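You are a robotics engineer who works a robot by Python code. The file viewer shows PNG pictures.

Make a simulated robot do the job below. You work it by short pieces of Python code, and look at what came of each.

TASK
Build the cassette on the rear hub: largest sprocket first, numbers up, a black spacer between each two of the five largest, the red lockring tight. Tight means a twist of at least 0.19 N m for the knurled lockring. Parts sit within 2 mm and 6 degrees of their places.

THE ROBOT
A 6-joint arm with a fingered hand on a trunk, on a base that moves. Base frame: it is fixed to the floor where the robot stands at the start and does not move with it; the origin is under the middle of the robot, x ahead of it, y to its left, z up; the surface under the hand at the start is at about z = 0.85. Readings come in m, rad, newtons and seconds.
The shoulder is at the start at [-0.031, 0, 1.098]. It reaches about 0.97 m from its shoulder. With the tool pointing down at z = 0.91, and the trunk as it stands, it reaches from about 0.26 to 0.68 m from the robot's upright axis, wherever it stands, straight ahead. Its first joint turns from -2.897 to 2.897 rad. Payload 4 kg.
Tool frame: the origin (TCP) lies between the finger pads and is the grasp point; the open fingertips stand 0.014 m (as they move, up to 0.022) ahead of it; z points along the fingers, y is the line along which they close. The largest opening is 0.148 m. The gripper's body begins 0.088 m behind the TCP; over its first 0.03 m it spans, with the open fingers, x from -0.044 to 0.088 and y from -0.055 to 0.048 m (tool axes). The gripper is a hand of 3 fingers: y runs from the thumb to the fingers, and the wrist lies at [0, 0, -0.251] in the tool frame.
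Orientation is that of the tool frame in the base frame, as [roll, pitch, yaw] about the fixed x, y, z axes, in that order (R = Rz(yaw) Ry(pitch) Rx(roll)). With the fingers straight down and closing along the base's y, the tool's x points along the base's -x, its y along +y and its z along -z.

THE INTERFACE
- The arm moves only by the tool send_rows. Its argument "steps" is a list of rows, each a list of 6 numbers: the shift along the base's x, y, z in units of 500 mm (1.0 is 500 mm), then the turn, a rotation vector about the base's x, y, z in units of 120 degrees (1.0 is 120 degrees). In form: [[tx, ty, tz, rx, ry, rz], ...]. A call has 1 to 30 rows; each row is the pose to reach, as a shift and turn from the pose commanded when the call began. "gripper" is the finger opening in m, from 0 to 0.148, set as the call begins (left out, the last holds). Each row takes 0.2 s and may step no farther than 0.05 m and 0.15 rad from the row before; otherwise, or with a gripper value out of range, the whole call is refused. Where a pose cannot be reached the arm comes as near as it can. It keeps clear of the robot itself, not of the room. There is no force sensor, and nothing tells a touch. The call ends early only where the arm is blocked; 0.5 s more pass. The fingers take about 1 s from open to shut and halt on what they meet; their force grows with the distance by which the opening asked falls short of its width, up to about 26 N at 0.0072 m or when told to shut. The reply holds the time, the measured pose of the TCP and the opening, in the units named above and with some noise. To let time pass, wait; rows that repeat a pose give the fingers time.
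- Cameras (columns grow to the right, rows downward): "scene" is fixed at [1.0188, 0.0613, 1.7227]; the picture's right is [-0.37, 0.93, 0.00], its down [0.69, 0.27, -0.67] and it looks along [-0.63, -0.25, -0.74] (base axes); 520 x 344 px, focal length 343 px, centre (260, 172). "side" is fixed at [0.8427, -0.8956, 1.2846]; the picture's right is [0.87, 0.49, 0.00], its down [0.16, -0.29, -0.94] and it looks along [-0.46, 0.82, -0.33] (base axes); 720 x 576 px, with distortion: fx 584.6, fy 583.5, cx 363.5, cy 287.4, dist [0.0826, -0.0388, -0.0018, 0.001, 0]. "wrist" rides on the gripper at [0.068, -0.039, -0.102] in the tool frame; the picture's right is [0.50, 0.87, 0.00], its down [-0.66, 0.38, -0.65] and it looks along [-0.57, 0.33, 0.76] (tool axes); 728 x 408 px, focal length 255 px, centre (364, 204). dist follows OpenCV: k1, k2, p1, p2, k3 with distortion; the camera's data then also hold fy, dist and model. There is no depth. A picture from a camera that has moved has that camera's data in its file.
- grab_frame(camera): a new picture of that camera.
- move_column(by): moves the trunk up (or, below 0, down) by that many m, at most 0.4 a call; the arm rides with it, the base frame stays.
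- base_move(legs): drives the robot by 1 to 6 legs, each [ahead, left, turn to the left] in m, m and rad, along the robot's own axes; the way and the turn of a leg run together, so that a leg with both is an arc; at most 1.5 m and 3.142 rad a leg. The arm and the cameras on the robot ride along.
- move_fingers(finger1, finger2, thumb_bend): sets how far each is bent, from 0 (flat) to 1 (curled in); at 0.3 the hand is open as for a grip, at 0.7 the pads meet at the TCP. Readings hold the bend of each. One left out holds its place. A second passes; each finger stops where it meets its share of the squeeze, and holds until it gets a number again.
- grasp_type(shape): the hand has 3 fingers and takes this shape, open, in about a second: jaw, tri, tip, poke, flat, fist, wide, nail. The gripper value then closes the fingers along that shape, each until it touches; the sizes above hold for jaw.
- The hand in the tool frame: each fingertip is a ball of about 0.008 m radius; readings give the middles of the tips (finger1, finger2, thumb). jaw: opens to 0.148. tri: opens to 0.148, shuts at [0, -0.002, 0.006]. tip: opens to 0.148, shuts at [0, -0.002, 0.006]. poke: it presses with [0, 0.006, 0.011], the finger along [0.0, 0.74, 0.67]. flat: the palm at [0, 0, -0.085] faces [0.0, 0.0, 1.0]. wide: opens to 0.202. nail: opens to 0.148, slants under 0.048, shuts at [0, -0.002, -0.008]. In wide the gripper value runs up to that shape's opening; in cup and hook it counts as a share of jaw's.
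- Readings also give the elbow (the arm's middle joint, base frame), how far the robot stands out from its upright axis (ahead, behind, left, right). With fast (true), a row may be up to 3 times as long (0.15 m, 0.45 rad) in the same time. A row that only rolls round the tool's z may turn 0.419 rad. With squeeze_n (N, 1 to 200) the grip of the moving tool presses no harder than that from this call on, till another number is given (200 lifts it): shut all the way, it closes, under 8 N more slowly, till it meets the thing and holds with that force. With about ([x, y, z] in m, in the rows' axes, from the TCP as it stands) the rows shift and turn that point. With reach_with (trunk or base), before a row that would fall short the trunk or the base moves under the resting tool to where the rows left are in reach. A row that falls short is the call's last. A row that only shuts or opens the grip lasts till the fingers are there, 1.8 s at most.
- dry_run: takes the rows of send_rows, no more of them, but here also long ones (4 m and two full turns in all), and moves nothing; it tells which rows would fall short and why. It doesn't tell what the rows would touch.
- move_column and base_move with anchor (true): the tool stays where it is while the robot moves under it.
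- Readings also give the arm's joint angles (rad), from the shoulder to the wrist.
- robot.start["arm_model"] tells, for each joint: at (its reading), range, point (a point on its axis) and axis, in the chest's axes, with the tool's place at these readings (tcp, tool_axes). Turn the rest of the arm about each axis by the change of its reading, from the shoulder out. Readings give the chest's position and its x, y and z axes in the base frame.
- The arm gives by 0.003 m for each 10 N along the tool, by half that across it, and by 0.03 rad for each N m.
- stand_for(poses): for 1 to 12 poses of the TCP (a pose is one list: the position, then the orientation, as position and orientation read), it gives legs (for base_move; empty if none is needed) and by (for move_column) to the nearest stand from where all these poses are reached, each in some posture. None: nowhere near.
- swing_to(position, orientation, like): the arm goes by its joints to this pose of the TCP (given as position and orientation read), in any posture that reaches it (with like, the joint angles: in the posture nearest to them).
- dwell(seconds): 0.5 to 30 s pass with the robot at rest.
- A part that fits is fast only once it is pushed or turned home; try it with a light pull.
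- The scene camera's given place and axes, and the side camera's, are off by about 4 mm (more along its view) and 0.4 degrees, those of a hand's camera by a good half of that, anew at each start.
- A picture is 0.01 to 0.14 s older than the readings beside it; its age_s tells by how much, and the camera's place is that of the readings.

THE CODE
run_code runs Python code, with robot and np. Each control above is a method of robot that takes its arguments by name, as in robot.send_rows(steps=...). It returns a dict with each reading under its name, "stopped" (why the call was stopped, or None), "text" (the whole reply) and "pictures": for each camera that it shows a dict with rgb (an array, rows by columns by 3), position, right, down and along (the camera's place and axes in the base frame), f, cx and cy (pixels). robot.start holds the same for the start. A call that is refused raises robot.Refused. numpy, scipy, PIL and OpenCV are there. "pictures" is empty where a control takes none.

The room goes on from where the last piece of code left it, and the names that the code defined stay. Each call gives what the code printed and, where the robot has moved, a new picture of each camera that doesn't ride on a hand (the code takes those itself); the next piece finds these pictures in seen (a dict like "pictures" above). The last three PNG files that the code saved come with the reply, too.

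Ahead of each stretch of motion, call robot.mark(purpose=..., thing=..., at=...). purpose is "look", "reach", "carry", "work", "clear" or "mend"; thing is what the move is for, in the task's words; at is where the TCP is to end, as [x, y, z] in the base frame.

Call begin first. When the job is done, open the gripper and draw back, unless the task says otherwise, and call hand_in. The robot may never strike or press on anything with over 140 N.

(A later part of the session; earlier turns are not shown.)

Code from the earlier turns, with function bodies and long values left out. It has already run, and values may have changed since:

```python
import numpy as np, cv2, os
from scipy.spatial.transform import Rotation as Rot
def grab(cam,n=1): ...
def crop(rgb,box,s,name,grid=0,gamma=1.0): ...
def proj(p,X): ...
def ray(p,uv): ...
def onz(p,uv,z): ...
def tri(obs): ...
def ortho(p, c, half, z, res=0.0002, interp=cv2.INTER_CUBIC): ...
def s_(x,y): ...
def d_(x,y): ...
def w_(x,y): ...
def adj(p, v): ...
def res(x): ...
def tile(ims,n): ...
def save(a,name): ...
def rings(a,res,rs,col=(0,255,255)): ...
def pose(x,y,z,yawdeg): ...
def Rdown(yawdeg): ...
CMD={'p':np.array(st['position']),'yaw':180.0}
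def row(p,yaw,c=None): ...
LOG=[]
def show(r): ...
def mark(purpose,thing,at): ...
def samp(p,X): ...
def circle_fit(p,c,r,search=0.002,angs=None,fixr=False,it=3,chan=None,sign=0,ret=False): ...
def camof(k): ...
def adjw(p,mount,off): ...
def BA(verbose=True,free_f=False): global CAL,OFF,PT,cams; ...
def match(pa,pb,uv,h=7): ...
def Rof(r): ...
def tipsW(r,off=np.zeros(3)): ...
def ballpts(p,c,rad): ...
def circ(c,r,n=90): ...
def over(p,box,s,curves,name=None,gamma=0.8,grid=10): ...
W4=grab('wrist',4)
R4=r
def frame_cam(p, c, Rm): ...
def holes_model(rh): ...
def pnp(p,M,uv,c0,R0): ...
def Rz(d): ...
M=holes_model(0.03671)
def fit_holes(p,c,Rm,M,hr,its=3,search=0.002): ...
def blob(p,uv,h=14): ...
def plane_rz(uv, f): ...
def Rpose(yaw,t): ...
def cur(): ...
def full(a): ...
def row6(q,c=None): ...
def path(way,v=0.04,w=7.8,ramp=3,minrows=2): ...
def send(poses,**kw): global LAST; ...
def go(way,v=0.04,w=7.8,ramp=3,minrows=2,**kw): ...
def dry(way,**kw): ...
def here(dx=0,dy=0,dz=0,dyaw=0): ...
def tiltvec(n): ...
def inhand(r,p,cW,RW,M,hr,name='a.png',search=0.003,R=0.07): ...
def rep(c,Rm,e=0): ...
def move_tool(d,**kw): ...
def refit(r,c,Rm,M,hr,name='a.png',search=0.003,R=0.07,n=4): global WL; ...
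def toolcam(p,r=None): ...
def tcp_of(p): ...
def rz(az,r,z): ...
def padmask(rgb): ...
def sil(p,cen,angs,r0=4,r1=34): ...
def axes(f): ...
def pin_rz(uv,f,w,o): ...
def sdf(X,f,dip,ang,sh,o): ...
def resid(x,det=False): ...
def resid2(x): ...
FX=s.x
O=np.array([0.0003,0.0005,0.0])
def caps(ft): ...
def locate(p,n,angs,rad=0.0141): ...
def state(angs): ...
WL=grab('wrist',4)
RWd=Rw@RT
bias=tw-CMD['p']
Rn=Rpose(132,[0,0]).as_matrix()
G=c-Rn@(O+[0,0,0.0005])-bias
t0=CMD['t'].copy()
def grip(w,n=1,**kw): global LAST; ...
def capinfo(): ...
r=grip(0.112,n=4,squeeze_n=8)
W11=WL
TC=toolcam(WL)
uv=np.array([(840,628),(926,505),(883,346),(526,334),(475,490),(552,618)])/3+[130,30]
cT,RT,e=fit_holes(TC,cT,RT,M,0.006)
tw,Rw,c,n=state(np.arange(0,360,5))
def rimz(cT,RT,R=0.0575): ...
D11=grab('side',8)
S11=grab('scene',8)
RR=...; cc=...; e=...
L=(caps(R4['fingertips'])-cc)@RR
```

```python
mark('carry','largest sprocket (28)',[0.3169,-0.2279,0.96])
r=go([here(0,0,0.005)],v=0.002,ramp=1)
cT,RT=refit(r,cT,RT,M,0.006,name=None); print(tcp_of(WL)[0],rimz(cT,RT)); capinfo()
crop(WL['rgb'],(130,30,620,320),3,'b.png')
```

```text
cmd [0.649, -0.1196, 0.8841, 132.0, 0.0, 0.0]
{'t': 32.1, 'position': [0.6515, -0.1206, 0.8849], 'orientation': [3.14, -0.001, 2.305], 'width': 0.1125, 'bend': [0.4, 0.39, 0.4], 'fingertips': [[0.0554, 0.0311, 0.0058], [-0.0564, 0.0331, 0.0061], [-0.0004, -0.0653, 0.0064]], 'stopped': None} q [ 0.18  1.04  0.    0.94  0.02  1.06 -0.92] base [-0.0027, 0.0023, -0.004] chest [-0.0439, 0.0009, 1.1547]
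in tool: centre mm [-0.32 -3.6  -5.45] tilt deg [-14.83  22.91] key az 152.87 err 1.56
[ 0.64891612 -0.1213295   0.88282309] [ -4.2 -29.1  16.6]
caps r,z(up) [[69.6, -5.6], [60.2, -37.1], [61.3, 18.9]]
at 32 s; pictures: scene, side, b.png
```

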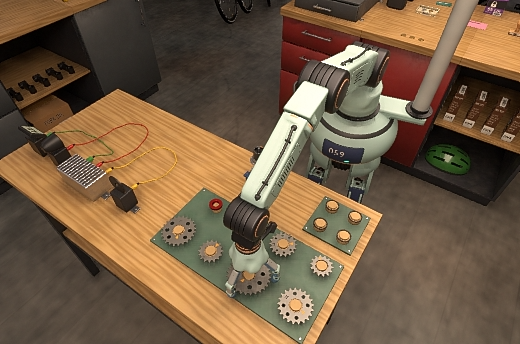

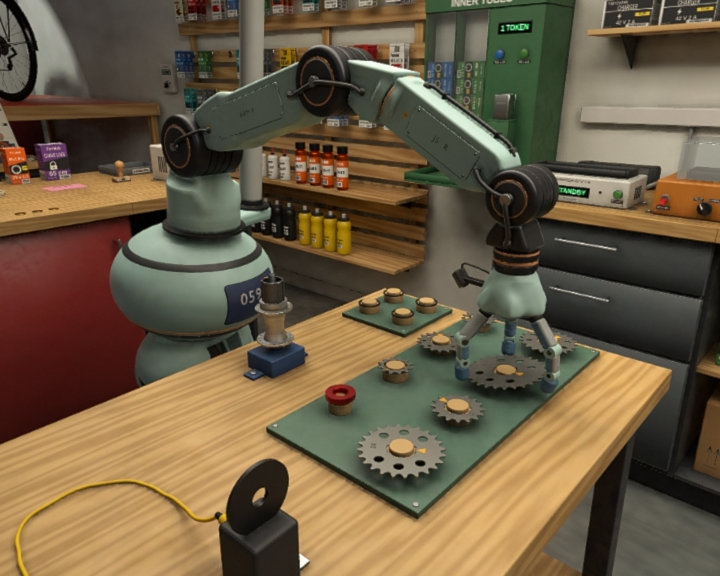

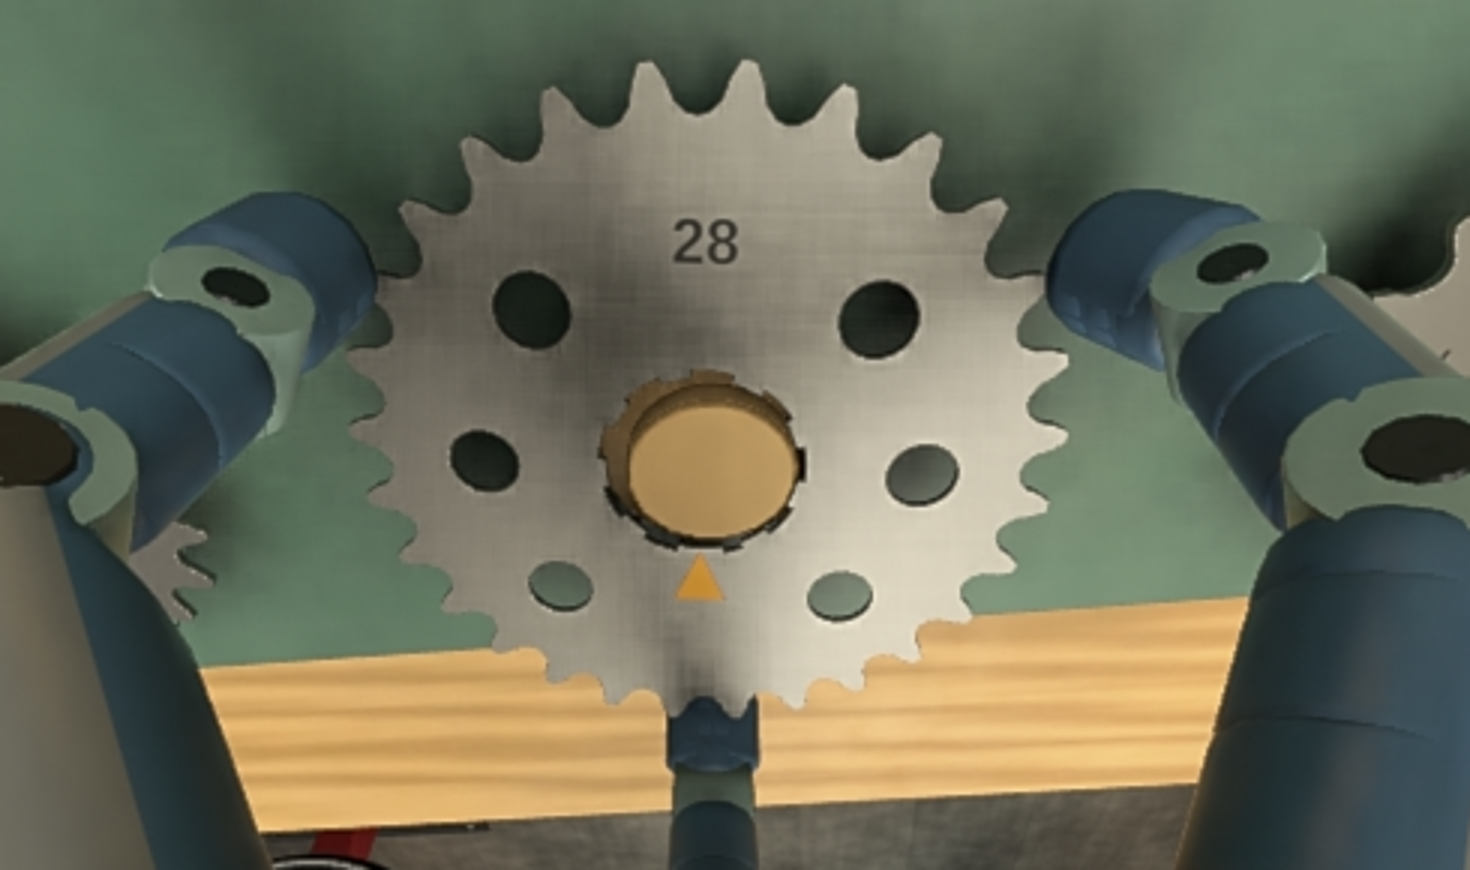

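```python
def robust_holes(q,c,Rm,M,hr):
    best=None
    g=cv2.GaussianBlur(q['rgb'].astype(np.float32),(0,0),1.2)
    # per hole: look for the best ring in a wide window of the top view
    qq=frame_cam(q,c,Rm); qq['rgb']=g; res_=0.0004; uvs=[]
    for m in M:
        a=ortho(qq,m,0.018,0,res_,cv2.INTER_LINEAR); gx=cv2.Sobel(a,cv2.CV_32F,1,0); gy=cv2.Sobel(a,cv2.CV_32F,0,1)
        n=a.shape[0]; rr=hr/res_; t=np.linspace(0,2*np.pi,36,endpoint=False)
        I,J=np.mgrid[int(rr)+2:n-int(rr)-2,int(rr)+2:n-int(rr)-2]; sc=0
        for tt in t:
            i=np.round(I+rr*np.sin(tt)).astype(int); j=np.round(J+rr*np.cos(tt)).astype(int)
            sc=sc+np.sqrt(np.linalg.norm(gx[i,j]*np.cos(tt)+gy[i,j]*np.sin(tt),axis=-1)+1)
        k=np.unravel_index(sc.argmax(),sc.shape)
        uvs.append(proj(qq,m+np.array([0.018-(I[k]+.5)*res_,0.018-(J[k]+.5)*res_,0]))[0])
    uvs=np.array(uvs)
    import itertools
    for idx in itertools.combinations(range(len(M)),4):
        idx=list(idx); c1,R1,e=pnp(q,M[idx],uvs[idx],c,Rm); err=np.linalg.norm(proj(q,c1+M@R1.T)-uvs,axis=1); sc=np.minimum(err,4).sum()
        if best is None or sc<best[0]: best=(sc,c1,R1)
    return fit_holes(q,best[1],best[2],M,hr,search=0.0015)
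def refit(r,c,Rm,M,hr,name=None,search=0.003,R=0.07,n=4):
    global WL
    WL=grab('wrist',n); q=toolcam(WL)
    c1,R1,e=fit_holes(q,c,Rm,M,hr,search=search)
    if e>0.2: c1,R1,e=robust_holes(q,c,Rm,M,hr)
    c,Rm=c1,R1; rep(c,Rm,e)
    if name:
        a=ortho(frame_cam(q,c,Rm),(0,0),R,0,R/500); a=rings(a,R/500,[0.016,0.0175])
        for m in M: cv2.circle(a,(int((500-m[1]/R*500-.5)*16),int((500-m[0]/R*500-.5)*16)),int(hr/R*500*16),(255,0,255),1,cv2.LINE_AA,4)
        save(a,name)
    return c,Rm
def caps(ft): return np.array(ft)+O-[0,0,0.0025]
c0,R0,e=robust_holes(toolcam(W11),O+[0,0,.0005],Rn.T@RWd,M,0.006); rep(c0,R0,e)
cT,RT=refit(r,c0,R0,M,0.006); print(rimz(cT,RT)); capinfo()
tw,Rw,c,n=state(np.arange(0,360,5))
for Wx in [W11,WL]:
    q=toolcam(Wx); cc,rr,e=circle_fit(q,np.array([-0.001,0,-0.003 if Wx is W11 else 0.002]),0.0141,0.003,chan=[1,0,-1],sign=-1); print('peg in tool',np.round(q['position']+(cc-q['position'])*0.0141/rr,4),e)
```

```text
in tool: centre mm [-2.73 -0.46 -3.95] tilt deg [-8.42  6.07] key az 151.73 err 0.02
in tool: centre mm [-1.41 -0.92  2.14] tilt deg [-6.27  6.3 ] key az 150.97 err 0.03
[ 4.4 -6.5  8.4]
caps r,z(up) [[65.7, 1.5], [63.7, -11.2], [63.7, 5.4]]
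pegfit [-1.2 -0.6  0. ] 0.32 disc [ 0.6503 -0.1224  0.8807] offset [-1.3 -1.5] tilt 8.9 low 177
caps r,z [[65.7, 1.5], [63.7, -11.2], [63.7, 5.4]]
caps world [[0.6362, -0.0582, 0.8795], [0.7126, -0.1399, 0.8792], [0.602, -0.1642, 0.879]] [65.7 64.7 63.9]
peg in tool [-0.0014  0.0006 -0.0034] 0.09728176325296198
peg in tool [-0.0017  0.0013  0.0019] 0.10348984125902252
at 32 s; pictures: none, as the robot has not moved
```

```python
mark('mend','largest sprocket (28)',[0.6516,-0.1209,0.880])
r=grip(0.123)
cT,RT=refit(r,np.array([0,0,0.005]),Rn.T@RWd,M,0.006)
def pegfit(p,c0,rad=0.0141,angs=None,search=0.003):
    q=toolcam(p); cc,rr,e=circle_fit(q,np.array(c0,float),rad,search,angs=angs,chan=[1,0,-1],sign=-1)
    X=q['position']+(cc-q['position'])*rad/rr; print('peg in tool',np.round(X*1000,2),round(e,2)); return X
pg=pegfit(WL,[-0.0017,0.0013,0.0019])
crop(WL['rgb'],(130,30,620,320),3,'b.png')
```

```text
{'t': 32.9, 'position': [0.6513, -0.1205, 0.8848], 'orientation': [3.14, -0.001, 2.305], 'width': 0.1236, 'bend': [0.37, 0.36, 0.37], 'fingertips': [[0.0596, 0.0341, 0.0056], [-0.0616, 0.0342, 0.0059], [0.0006, -0.0685, 0.006]], 'stopped': None} q [ 0.18  1.04  0.    0.94  0.02  1.06 -0.92] base [-0.0027, 0.0023, -0.004] chest [-0.044, 0.0009, 1.1547]
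in tool: centre mm [-1.5  -0.6   4.84] tilt deg [0.   0.12] key az 150.6 err 0.02
peg in tool [-2.44  1.65  2.94] 0.09
at 33 s; pictures: scene, side, b.png
```

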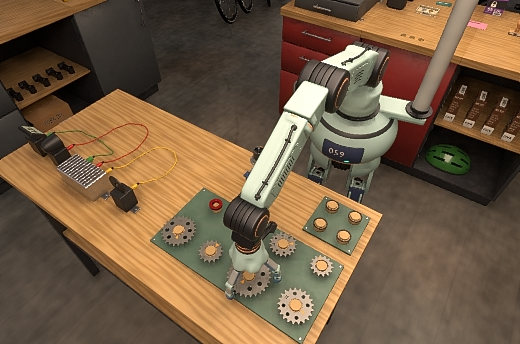

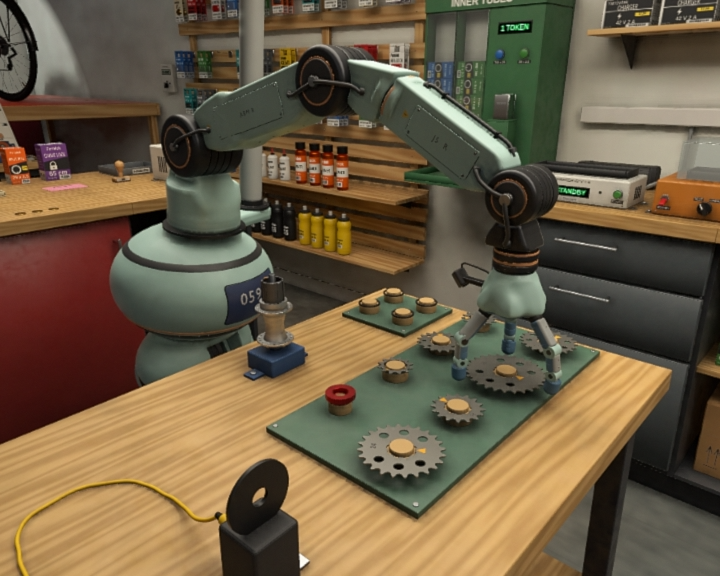

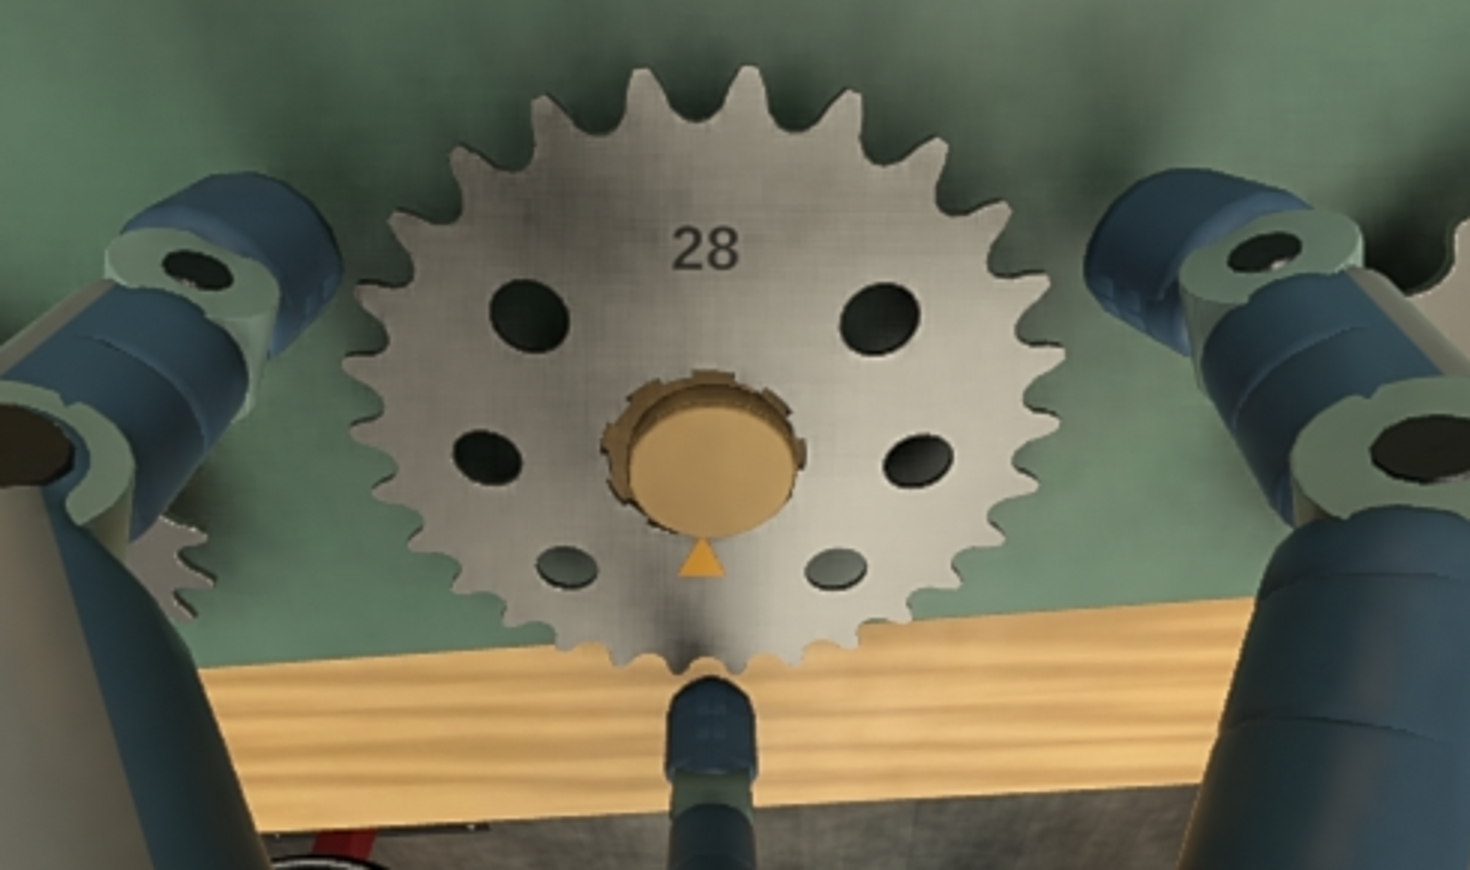

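```python
r=move_tool(np.array([-0.0017,0.0002,0.0032]),minrows=2)
cT,RT=refit(r,np.array([0,-0.001,0.002]),RT,M,0.006)
```

```text
cmd [0.6503, -0.1207, 0.8809, 132.0, 0.0, 0.0]
{'t': 33.7, 'position': [0.6512, -0.1211, 0.8816], 'orientation': [3.14, -0.002, 2.305], 'width': 0.1235, 'bend': [0.37, 0.37, 0.37], 'fingertips': [[0.0596, 0.0341, 0.0056], [-0.0601, 0.0346, 0.0064], [0.0003, -0.0701, 0.0061]], 'stopped': None} q [ 0.18  1.06  0.    0.93  0.02  1.06 -0.92] base [-0.0027, 0.0023, -0.004] chest [-0.0439, 0.0009, 1.1547]
in tool: centre mm [ 0.06 -0.82  1.35] tilt deg [0.01 0.16] key az 150.58 err 0.02
at 34 s; pictures: scene, side
```

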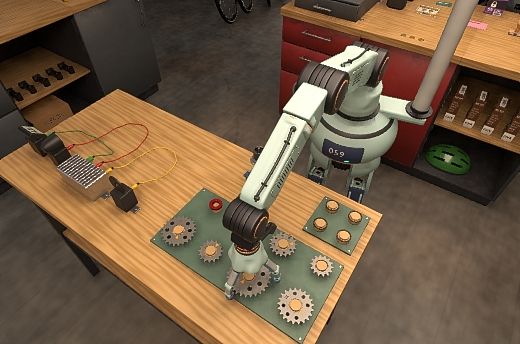

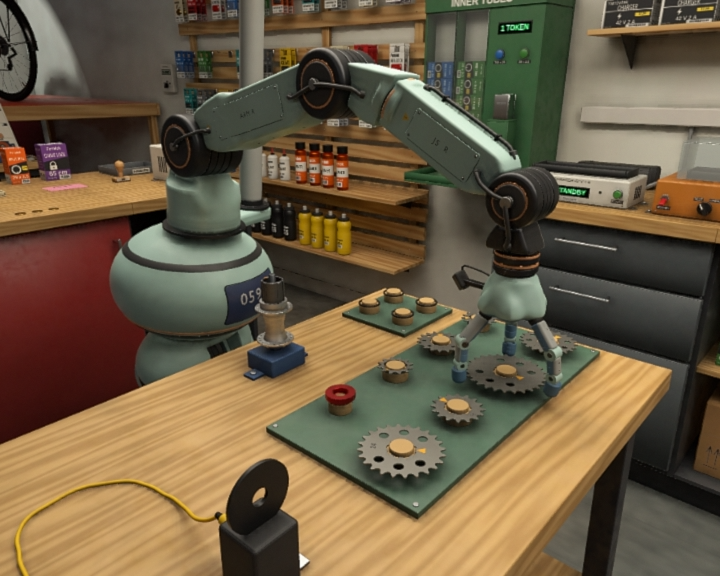

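```python
r=go([here(0,0,0.0008)],minrows=1)
cT,RT=refit(r,cT,RT,M,0.006)
r=grip(0.106,n=1,squeeze_n=12)
cT,RT=refit(r,cT,RT,M,0.006); print(tcp_of(WL)[0],rimz(cT,RT)); capinfo()
pg=pegfit(WL,[0,0.0005,-0.0015])
crop(WL['rgb'],(130,30,620,320),3,'b.png')
```

```text
cmd [0.6503, -0.1207, 0.8817, 132.0, 0.0, 0.0]
{'t': 34.0, 'position': [0.6512, -0.121, 0.8818], 'orientation': [3.14, -0.002, 2.305], 'width': 0.1235, 'bend': [0.37, 0.37, 0.37], 'fingertips': [[0.0596, 0.0341, 0.0056], [-0.0601, 0.0346, 0.0064], [0.0003, -0.0701, 0.0061]], 'stopped': None} q [ 0.18  1.06  0.    0.93  0.02  1.06 -0.92] base [-0.0027, 0.0023, -0.004] chest [-0.044, 0.0009, 1.1547]
in tool: centre mm [ 0.   -0.98  1.51] tilt deg [0.03 0.16] key az 150.57 err 0.04
{'t': 35.2, 'position': [0.6519, -0.1214, 0.8827], 'orientation': [3.14, -0.001, 2.305], 'width': 0.1115, 'bend': [0.4, 0.41, 0.39], 'fingertips': [[0.0537, 0.0301, 0.0062], [-0.0535, 0.0308, 0.0058], [-0.0002, -0.0647, 0.0057]], 'stopped': None} q [ 0.18  1.06  0.    0.93  0.02  1.06 -0.92] base [-0.0027, 0.0023, -0.004] chest [-0.0438, 0.001, 1.1547]
in tool: centre mm [ 0.83 -1.53  2.41] tilt deg [0.04 0.17] key az 150.59 err 0.03
[ 0.65209812 -0.12183547  0.8807114 ] [2.3 2.4 2.6]
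caps r,z(up) [[62.1, -1.4], [63.2, -1.0], [62.7, -0.6]]
peg in tool [-0.74  1.1   0.53] 0.07
at 35 s; pictures: scene, side, b.png
```

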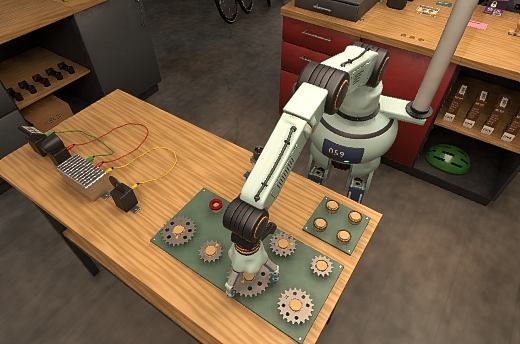

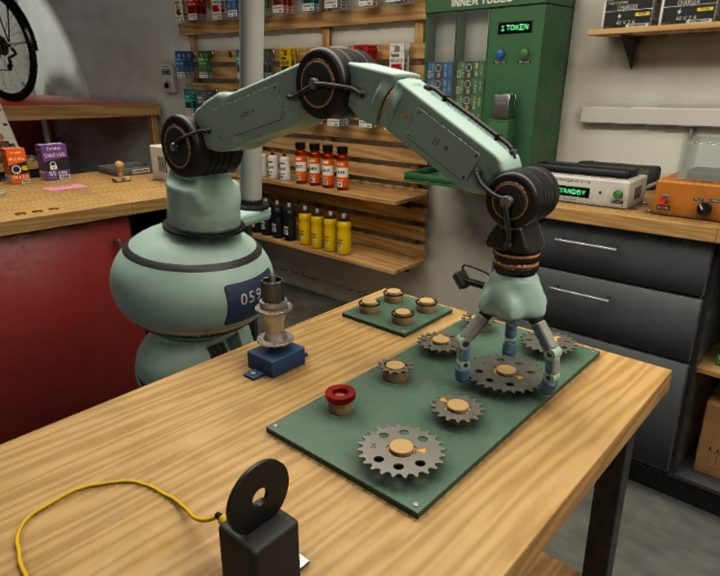

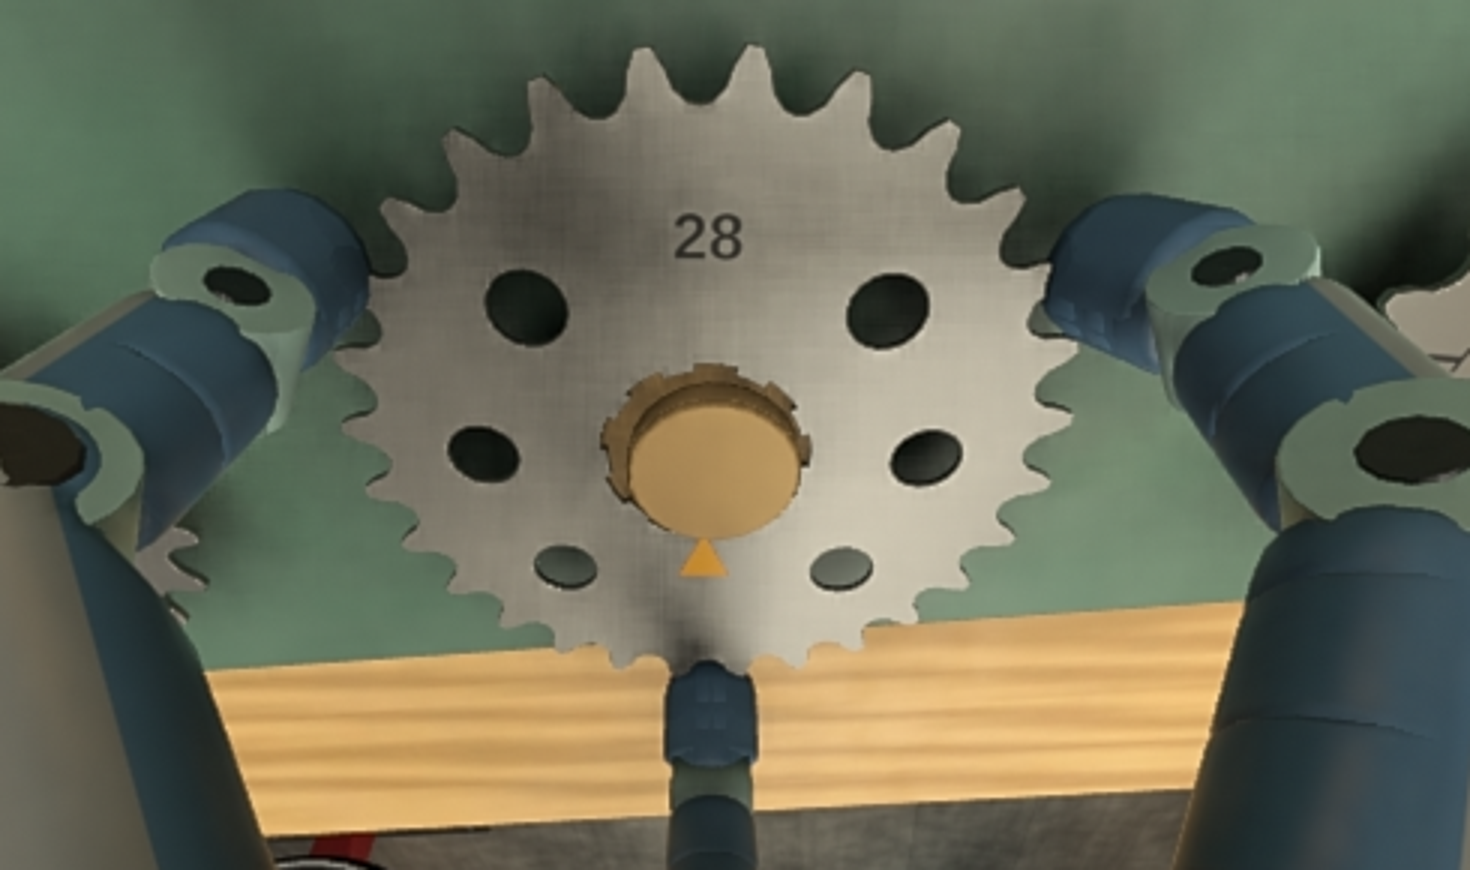

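```python
mark('carry','largest sprocket (28)',[0.3169,-0.2279,0.96])
r=move_tool(np.array([-0.0004,0.0014,-0.003]),minrows=3)
cT,RT=refit(r,cT,RT,M,0.006); print(tcp_of(WL)[0],rimz(cT,RT)); capinfo()
pg=pegfit(WL,[0,-0.0005,0.0015])
crop(WL['rgb'],(130,30,620,320),3,'b.png')
```

```text
cmd [0.6516, -0.12, 0.8847, 132.0, 0.0, 0.0]
{'t': 36.3, 'position': [0.6538, -0.1195, 0.8865], 'orientation': [-3.14, -0.001, 2.305], 'width': 0.1063, 'bend': [0.41, 0.42, 0.42], 'fingertips': [[0.0535, 0.0289, 0.0063], [-0.0526, 0.0291, 0.0054], [-0.0005, -0.0585, 0.0072]], 'stopped': None} q [ 0.18  1.06  0.    0.91  0.02  1.07 -0.92] base [-0.0027, 0.0023, -0.004] chest [-0.0439, 0.0011, 1.1547]
in tool: centre mm [ 1.24 -4.32  5.05] tilt deg [0.18 5.5 ] key az 150.8 err 0.02
[ 0.65290169 -0.11973962  0.88641166] [ 2.1  2.5 10.6]
caps r,z(up) [[62.4, -2.2], [63.4, -0.9], [53.4, 5.5]]
peg in tool [ 0.17 -1.94  4.11] 0.09
at 36 s; pictures: scene, side, b.png
```

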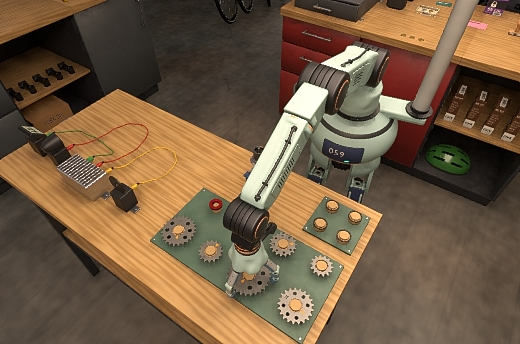

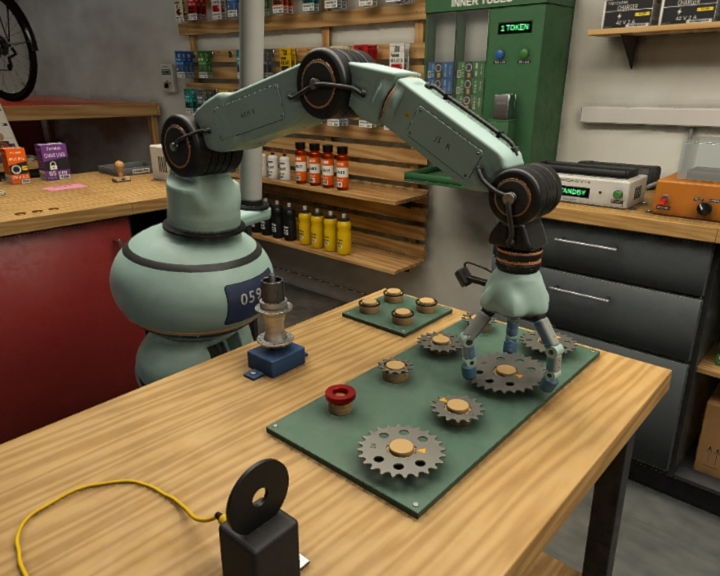

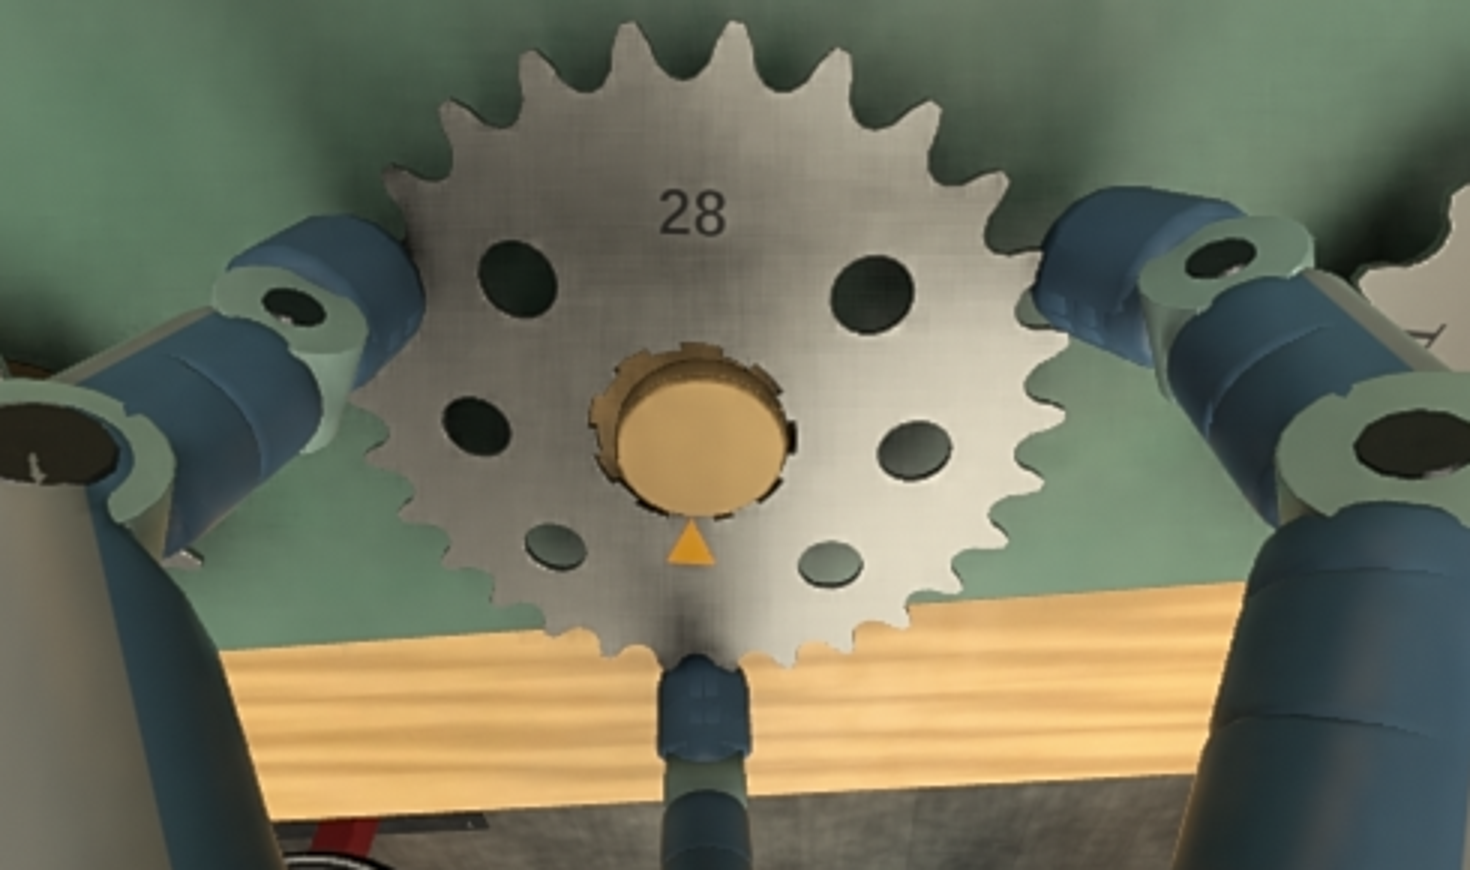

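```python
W12=WL; R12=r
mark('mend','largest sprocket (28)',CMD['p'])
r=robot.dwell(seconds=1.5); LAST=r; show(r)
cT,RT=refit(r,cT,RT,M,0.006); print(tcp_of(WL)[0],rimz(cT,RT)); capinfo()
pg=pegfit(WL,[0,-0.0005,0.0015])
for f,u in [('th',(228,132)),('f1',(537,116))]: print(f,np.round(np.array(pin_rz(blob(WL,u,8)[0],f,FX[4],O))*1000,1),np.round(np.array(pin_rz(blob(W12,u,8)[0],f,FX[4],O))*1000,1))
crop(WL['rgb'],(130,30,620,320),3,'b.png')
D12=grab('side',8); crop(D12['rgb'],(440,310,570,415),10,'a.png',10,0.6)
```

```text
{'t': 37.8, 'position': [0.654, -0.1194, 0.8863], 'orientation': [-3.141, -0.001, 2.305], 'width': 0.1063, 'bend': [0.41, 0.41, 0.42], 'fingertips': [[0.0536, 0.0304, 0.0063], [-0.0526, 0.0291, 0.0054], [-0.0005, -0.0585, 0.0072]], 'stopped': None} q [ 0.18  1.06  0.    0.91  0.02  1.07 -0.92] base [-0.0027, 0.0023, -0.004] chest [-0.0438, 0.0012, 1.1547]
in tool: centre mm [ 1.36 -4.54  4.82] tilt deg [0.34 5.38] key az 150.72 err 0.02
[ 0.65305164 -0.11971795  0.88624295] [ 1.8  2.4 10.2]
caps r,z(up) [[63.3, -2.6], [63.6, -1.0], [53.2, 5.1]]
peg in tool [ 0.12 -2.05  4.01] 0.1
th [ 62.4 -14.6] [ 62.1 -14.3]
f1 [ 71.7 -12.6] [ 71.5 -12. ]
at 38 s; pictures: scene, side, b.png, a.png
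```

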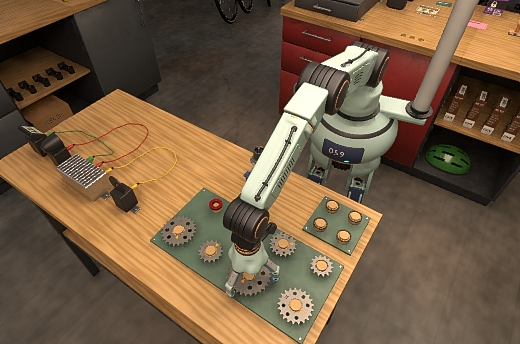

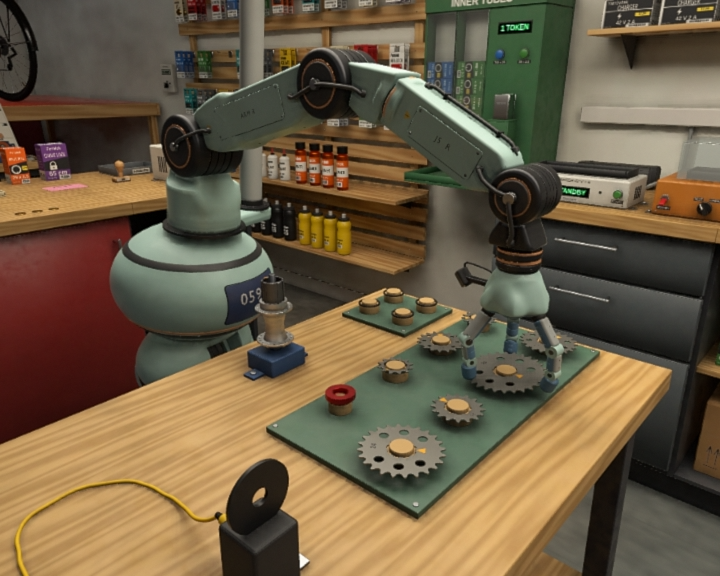

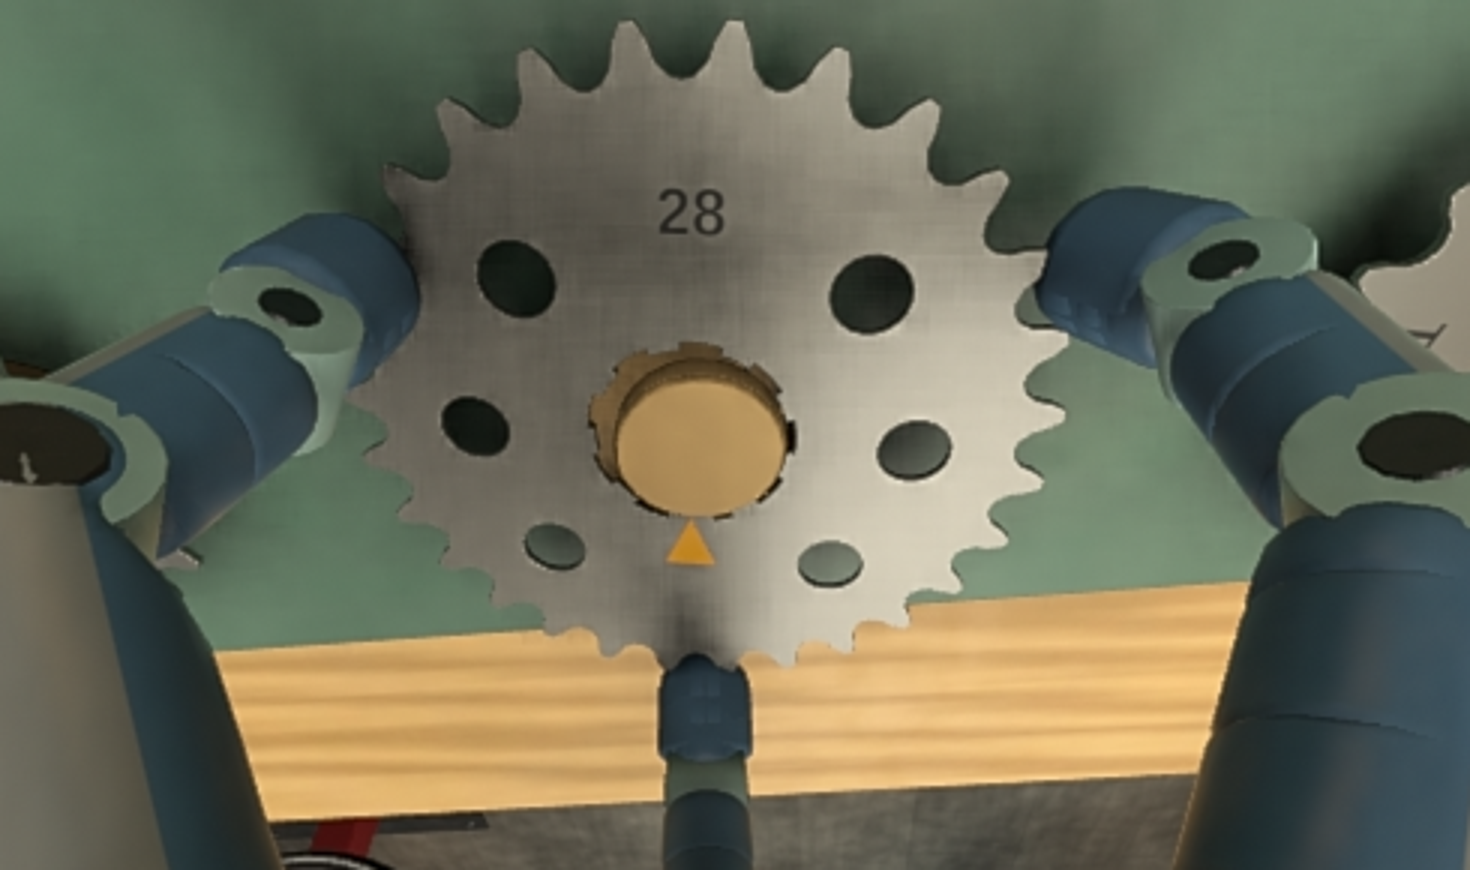

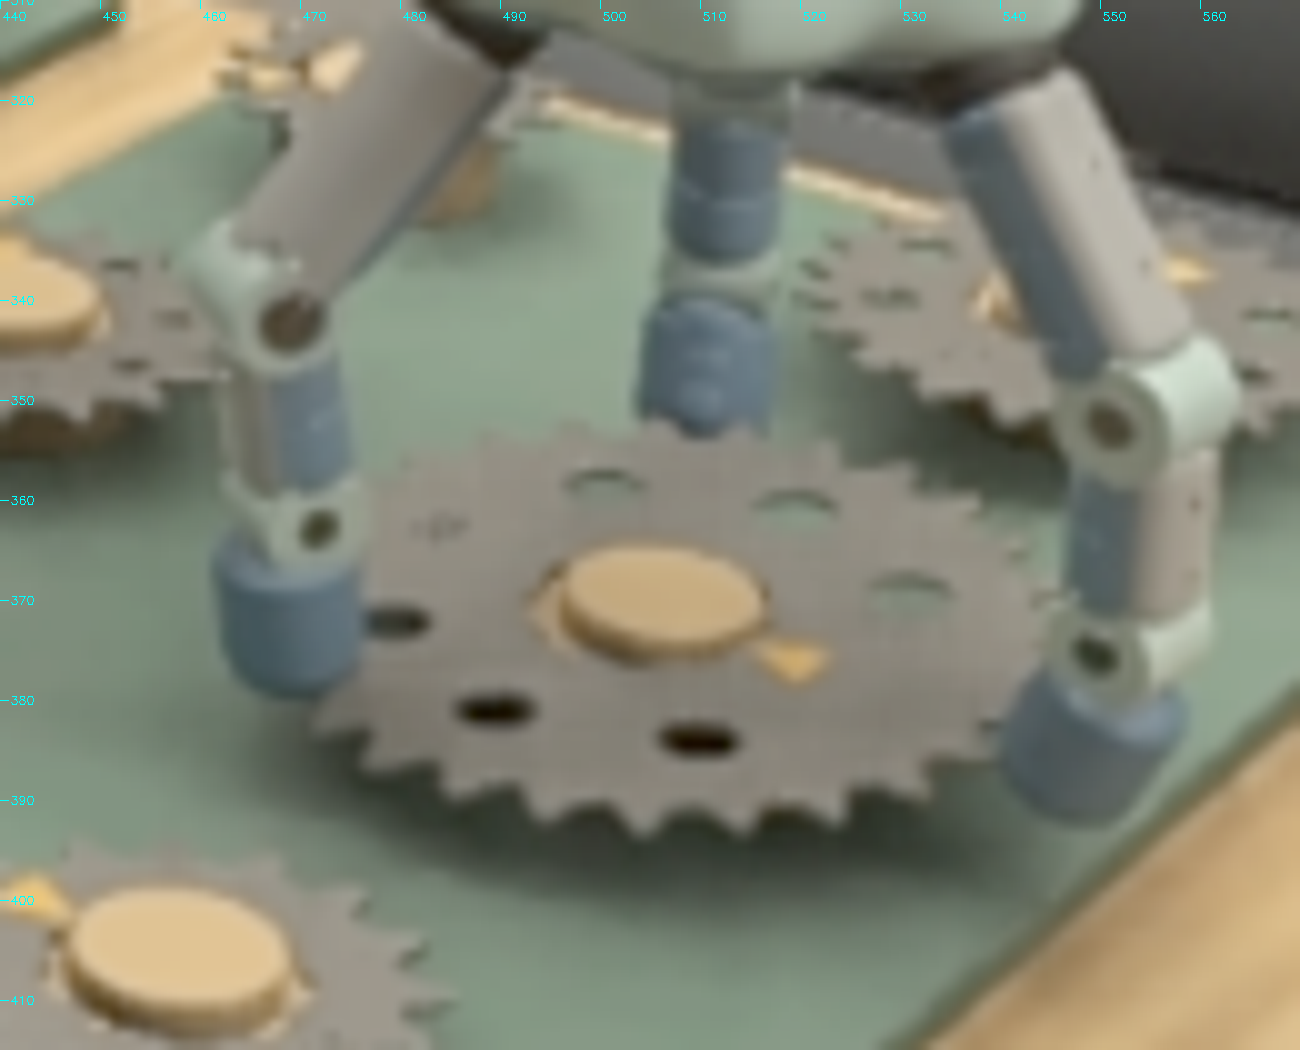

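```python
r=grip(0.123)
cT,RT=refit(r,np.array([0.001,-0.003,0.005]),Rn.T@RWd,M,0.006)
pg=pegfit(WL,cT-[0,-0.002,0.0035]); q=toolcam(WL); pg=q['position']+(pg-q['position'])*(cT[2]-0.0035-q['position'][2])/(pg[2]-q['position'][2]); print(pg)
def lean(yaw,deg):
    a=np.radians(yaw+90); return tiltvec(np.array([np.cos(a)*np.sin(np.radians(deg)),np.sin(a)*np.sin(np.radians(deg)),np.cos(np.radians(deg))]))
Rc=Rpose(CMD['yaw'],CMD['t']).as_matrix()
cW=CMD['p']+Rc@np.r_[pg[:2],cT[2]]; RWd=Rc@RT
tv=lean(132,1.75); Rn=Rpose(132,tv).as_matrix()
G=cW-Rn@np.array([0.0006,-0.0012,0.0009])
r=go([(*G,132,*tv)],minrows=3)
cT,RT=refit(r,np.array([0.001,-0.003,0.001]),Rn.T@RWd,M,0.006); print(rimz(cT,RT)); capinfo()
```

```text
{'t': 38.8, 'position': [0.6526, -0.1208, 0.8847], 'orientation': [3.141, 0.0, 2.305], 'width': 0.1214, 'bend': [0.37, 0.36, 0.38], 'fingertips': [[0.0601, 0.0352, 0.0057], [-0.061, 0.0353, 0.0057], [0.0006, -0.0698, 0.0058]], 'stopped': None} q [ 0.18  1.06  0.    0.92  0.02  1.07 -0.92] base [-0.0027, 0.0023, -0.004] chest [-0.044, 0.0009, 1.1547]
in tool: centre mm [ 1.38 -2.71  4.76] tilt deg [0.04 0.12] key az 150.68 err 0.04
peg in tool [ 0.04 -0.37  2.83] 0.06
[ 0.00104005 -0.00096878  0.0012614 ]
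cmd [0.6515, -0.1196, 0.8808, 132.0, 1.171, -1.3005]
{'t': 39.9, 'position': [0.6523, -0.1206, 0.8808], 'orientation': [3.111, 0.0, 2.304], 'width': 0.1218, 'bend': [0.37, 0.36, 0.37], 'fingertips': [[0.0601, 0.0352, 0.0057], [-0.061, 0.0353, 0.0057], [0.0006, -0.0698, 0.0058]], 'stopped': None} q [ 0.19  1.04  0.    0.96  0.05  1.02 -0.94] base [-0.0027, 0.0023, -0.004] chest [-0.0441, 0.0009, 1.1547]
in tool: centre mm [ 0.42 -2.49  1.04] tilt deg [ 0.15 -1.58] key az 150.6 err 0.04
[ 1.7  2.  -0.5]
caps r,z(up) [[71.1, -1.3], [72.2, -0.9], [66.7, -4.1]]
at 40 s; pictures: scene, side
```

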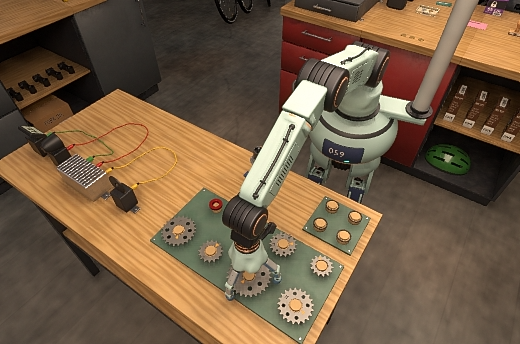

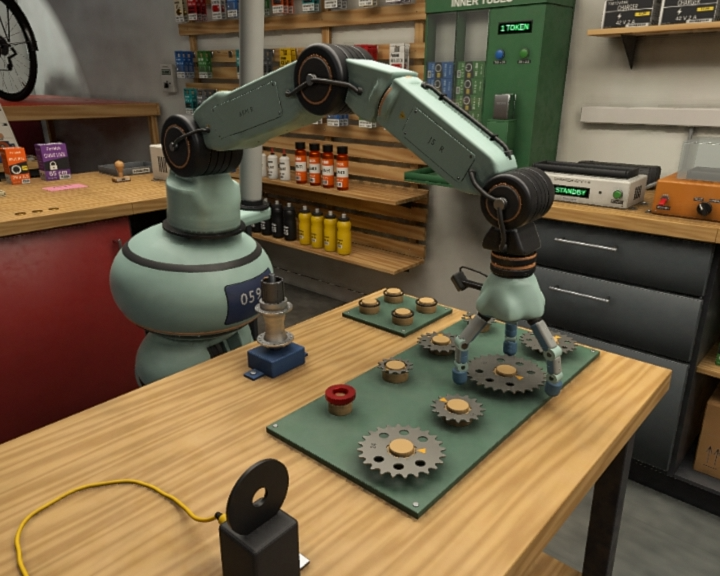

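```python
r=grip(0.106,n=1,squeeze_n=10)
cT,RT=refit(r,cT,RT,M,0.006); print(tcp_of(WL)[0],rimz(cT,RT)); capinfo()
def peg_at(c0,z,rad=0.0141):
    q=toolcam(WL); cc,rr,e=circle_fit(q,np.r_[c0[:2],z],rad,0.003,chan=[1,0,-1],sign=-1); print('peg',np.round(cc*1000,2),round(rr*1000,2),round(e,2)); return cc
pg=peg_at([0.0006,-0.001],cT[2]-0.0035)
crop(WL['rgb'],(130,30,620,320),3,'b.png')
```

```text
{'t': 40.8, 'position': [0.6525, -0.1204, 0.8808], 'orientation': [3.111, 0.0, 2.304], 'width': 0.1122, 'bend': [0.41, 0.4, 0.39], 'fingertips': [[0.054, 0.0311, 0.0056], [-0.0551, 0.0313, 0.0064], [0.0002, -0.0658, 0.0062]], 'stopped': None} q [ 0.19  1.04  0.    0.96  0.05  1.02 -0.94] base [-0.0027, 0.0023, -0.004] chest [-0.044, 0.0009, 1.1547]
in tool: centre mm [ 0.13 -1.65  0.97] tilt deg [ 0.11 -1.55] key az 150.7 err 0.04
[ 0.6523774  -0.12071191  0.88109493] [ 1.7  1.8 -0.6]
caps r,z(up) [[63.6, -1.3], [64.3, -1.9], [63.6, -4.4]]
peg [ 0.05 -0.99 -2.53] 13.84 0.12
at 41 s; pictures: scene, side, b.png
```

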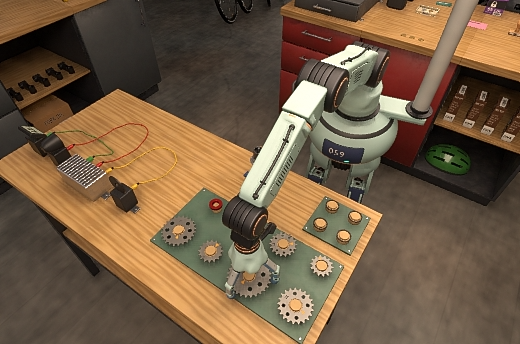

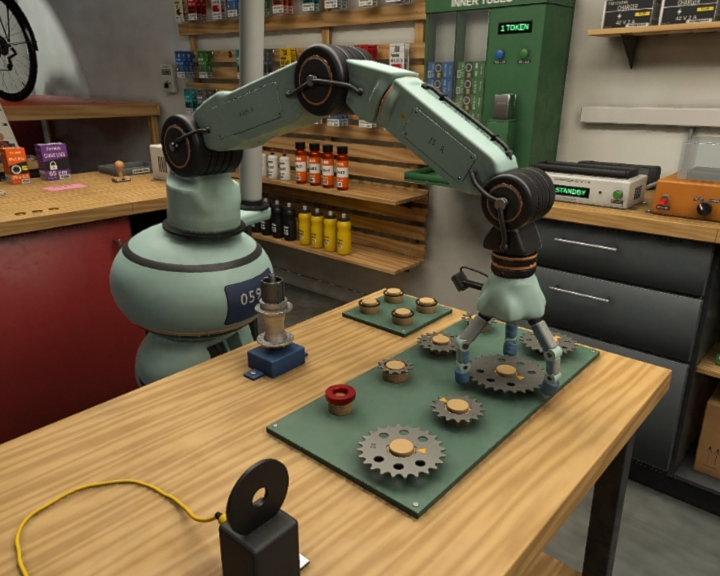

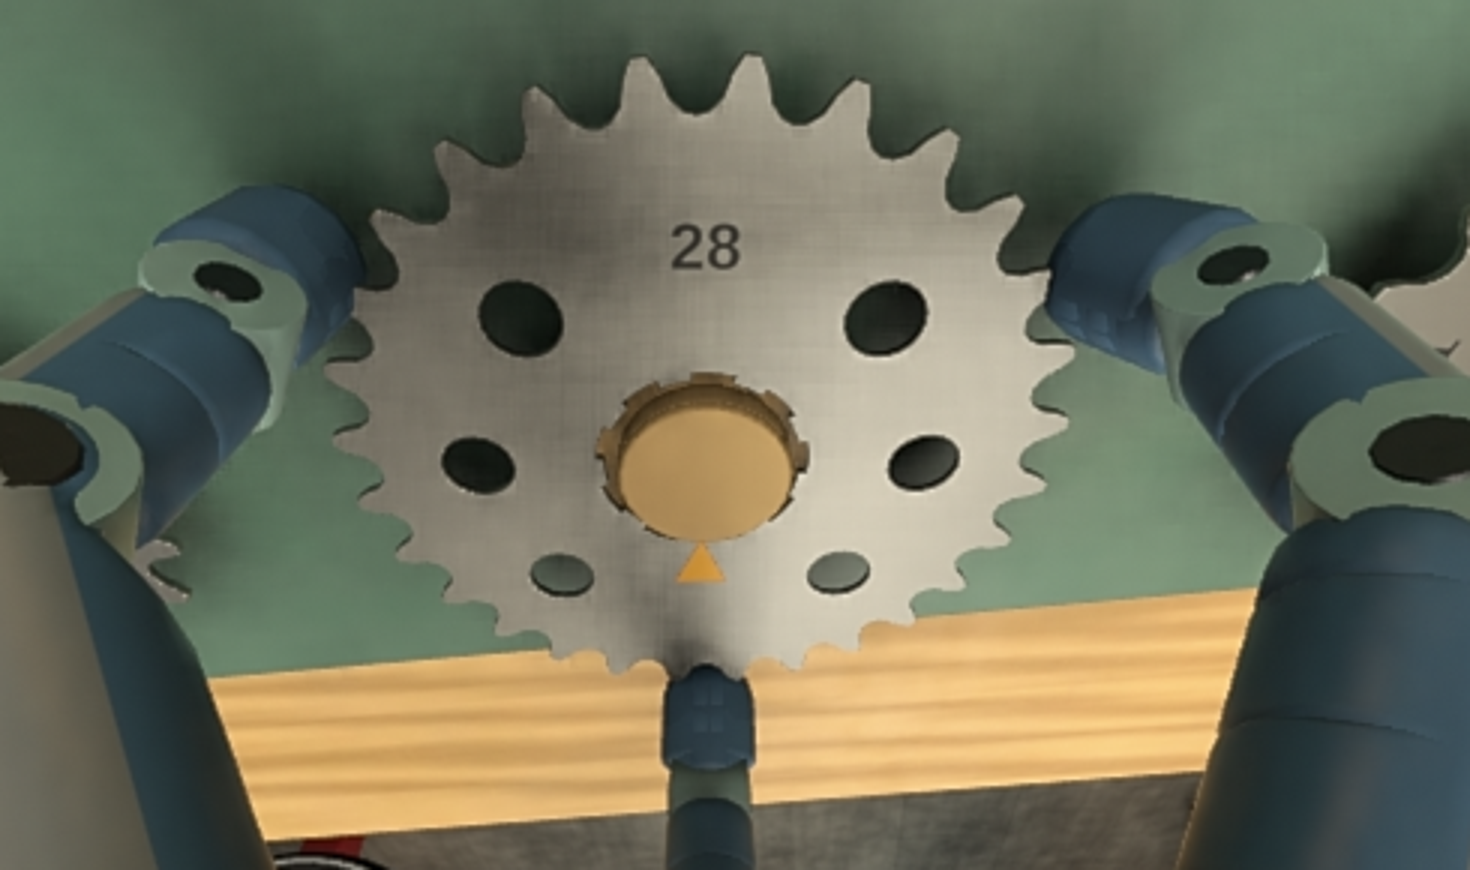

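```python
mark('carry','largest sprocket (28)',[0.3169,-0.2279,0.96])
r=go([here(0,0,0.003)],minrows=3)
cT,RT=refit(r,cT,RT,M,0.006); print(tcp_of(WL)[0],rimz(cT,RT)); capinfo()
crop(WL['rgb'],(130,30,620,320),3,'b.png')
```

```text
cmd [0.6515, -0.1196, 0.8838, 132.0, 1.171, -1.3005]
{'t': 41.9, 'position': [0.6519, -0.1193, 0.8834], 'orientation': [3.111, 0.0, 2.304], 'width': 0.1103, 'bend': [0.41, 0.4, 0.4], 'fingertips': [[0.054, 0.0311, 0.0056], [-0.0551, 0.0313, 0.0064], [-0.0003, -0.0652, 0.0064]], 'stopped': None} q [ 0.19  1.04  0.    0.96  0.05  1.03 -0.94] base [-0.0027, 0.0023, -0.004] chest [-0.0438, 0.0009, 1.1547]
in tool: centre mm [ 0.11 -1.64  1.13] tilt deg [ 0.02 -1.66] key az 150.53 err 0.03
[ 0.6528035  -0.11966203  0.88311985] [ 1.9  2.  -0.5]
caps r,z(up) [[63.6, -1.0], [64.3, -1.8], [63.0, -4.6]]
at 42 s; pictures: scene, side, b.png
```

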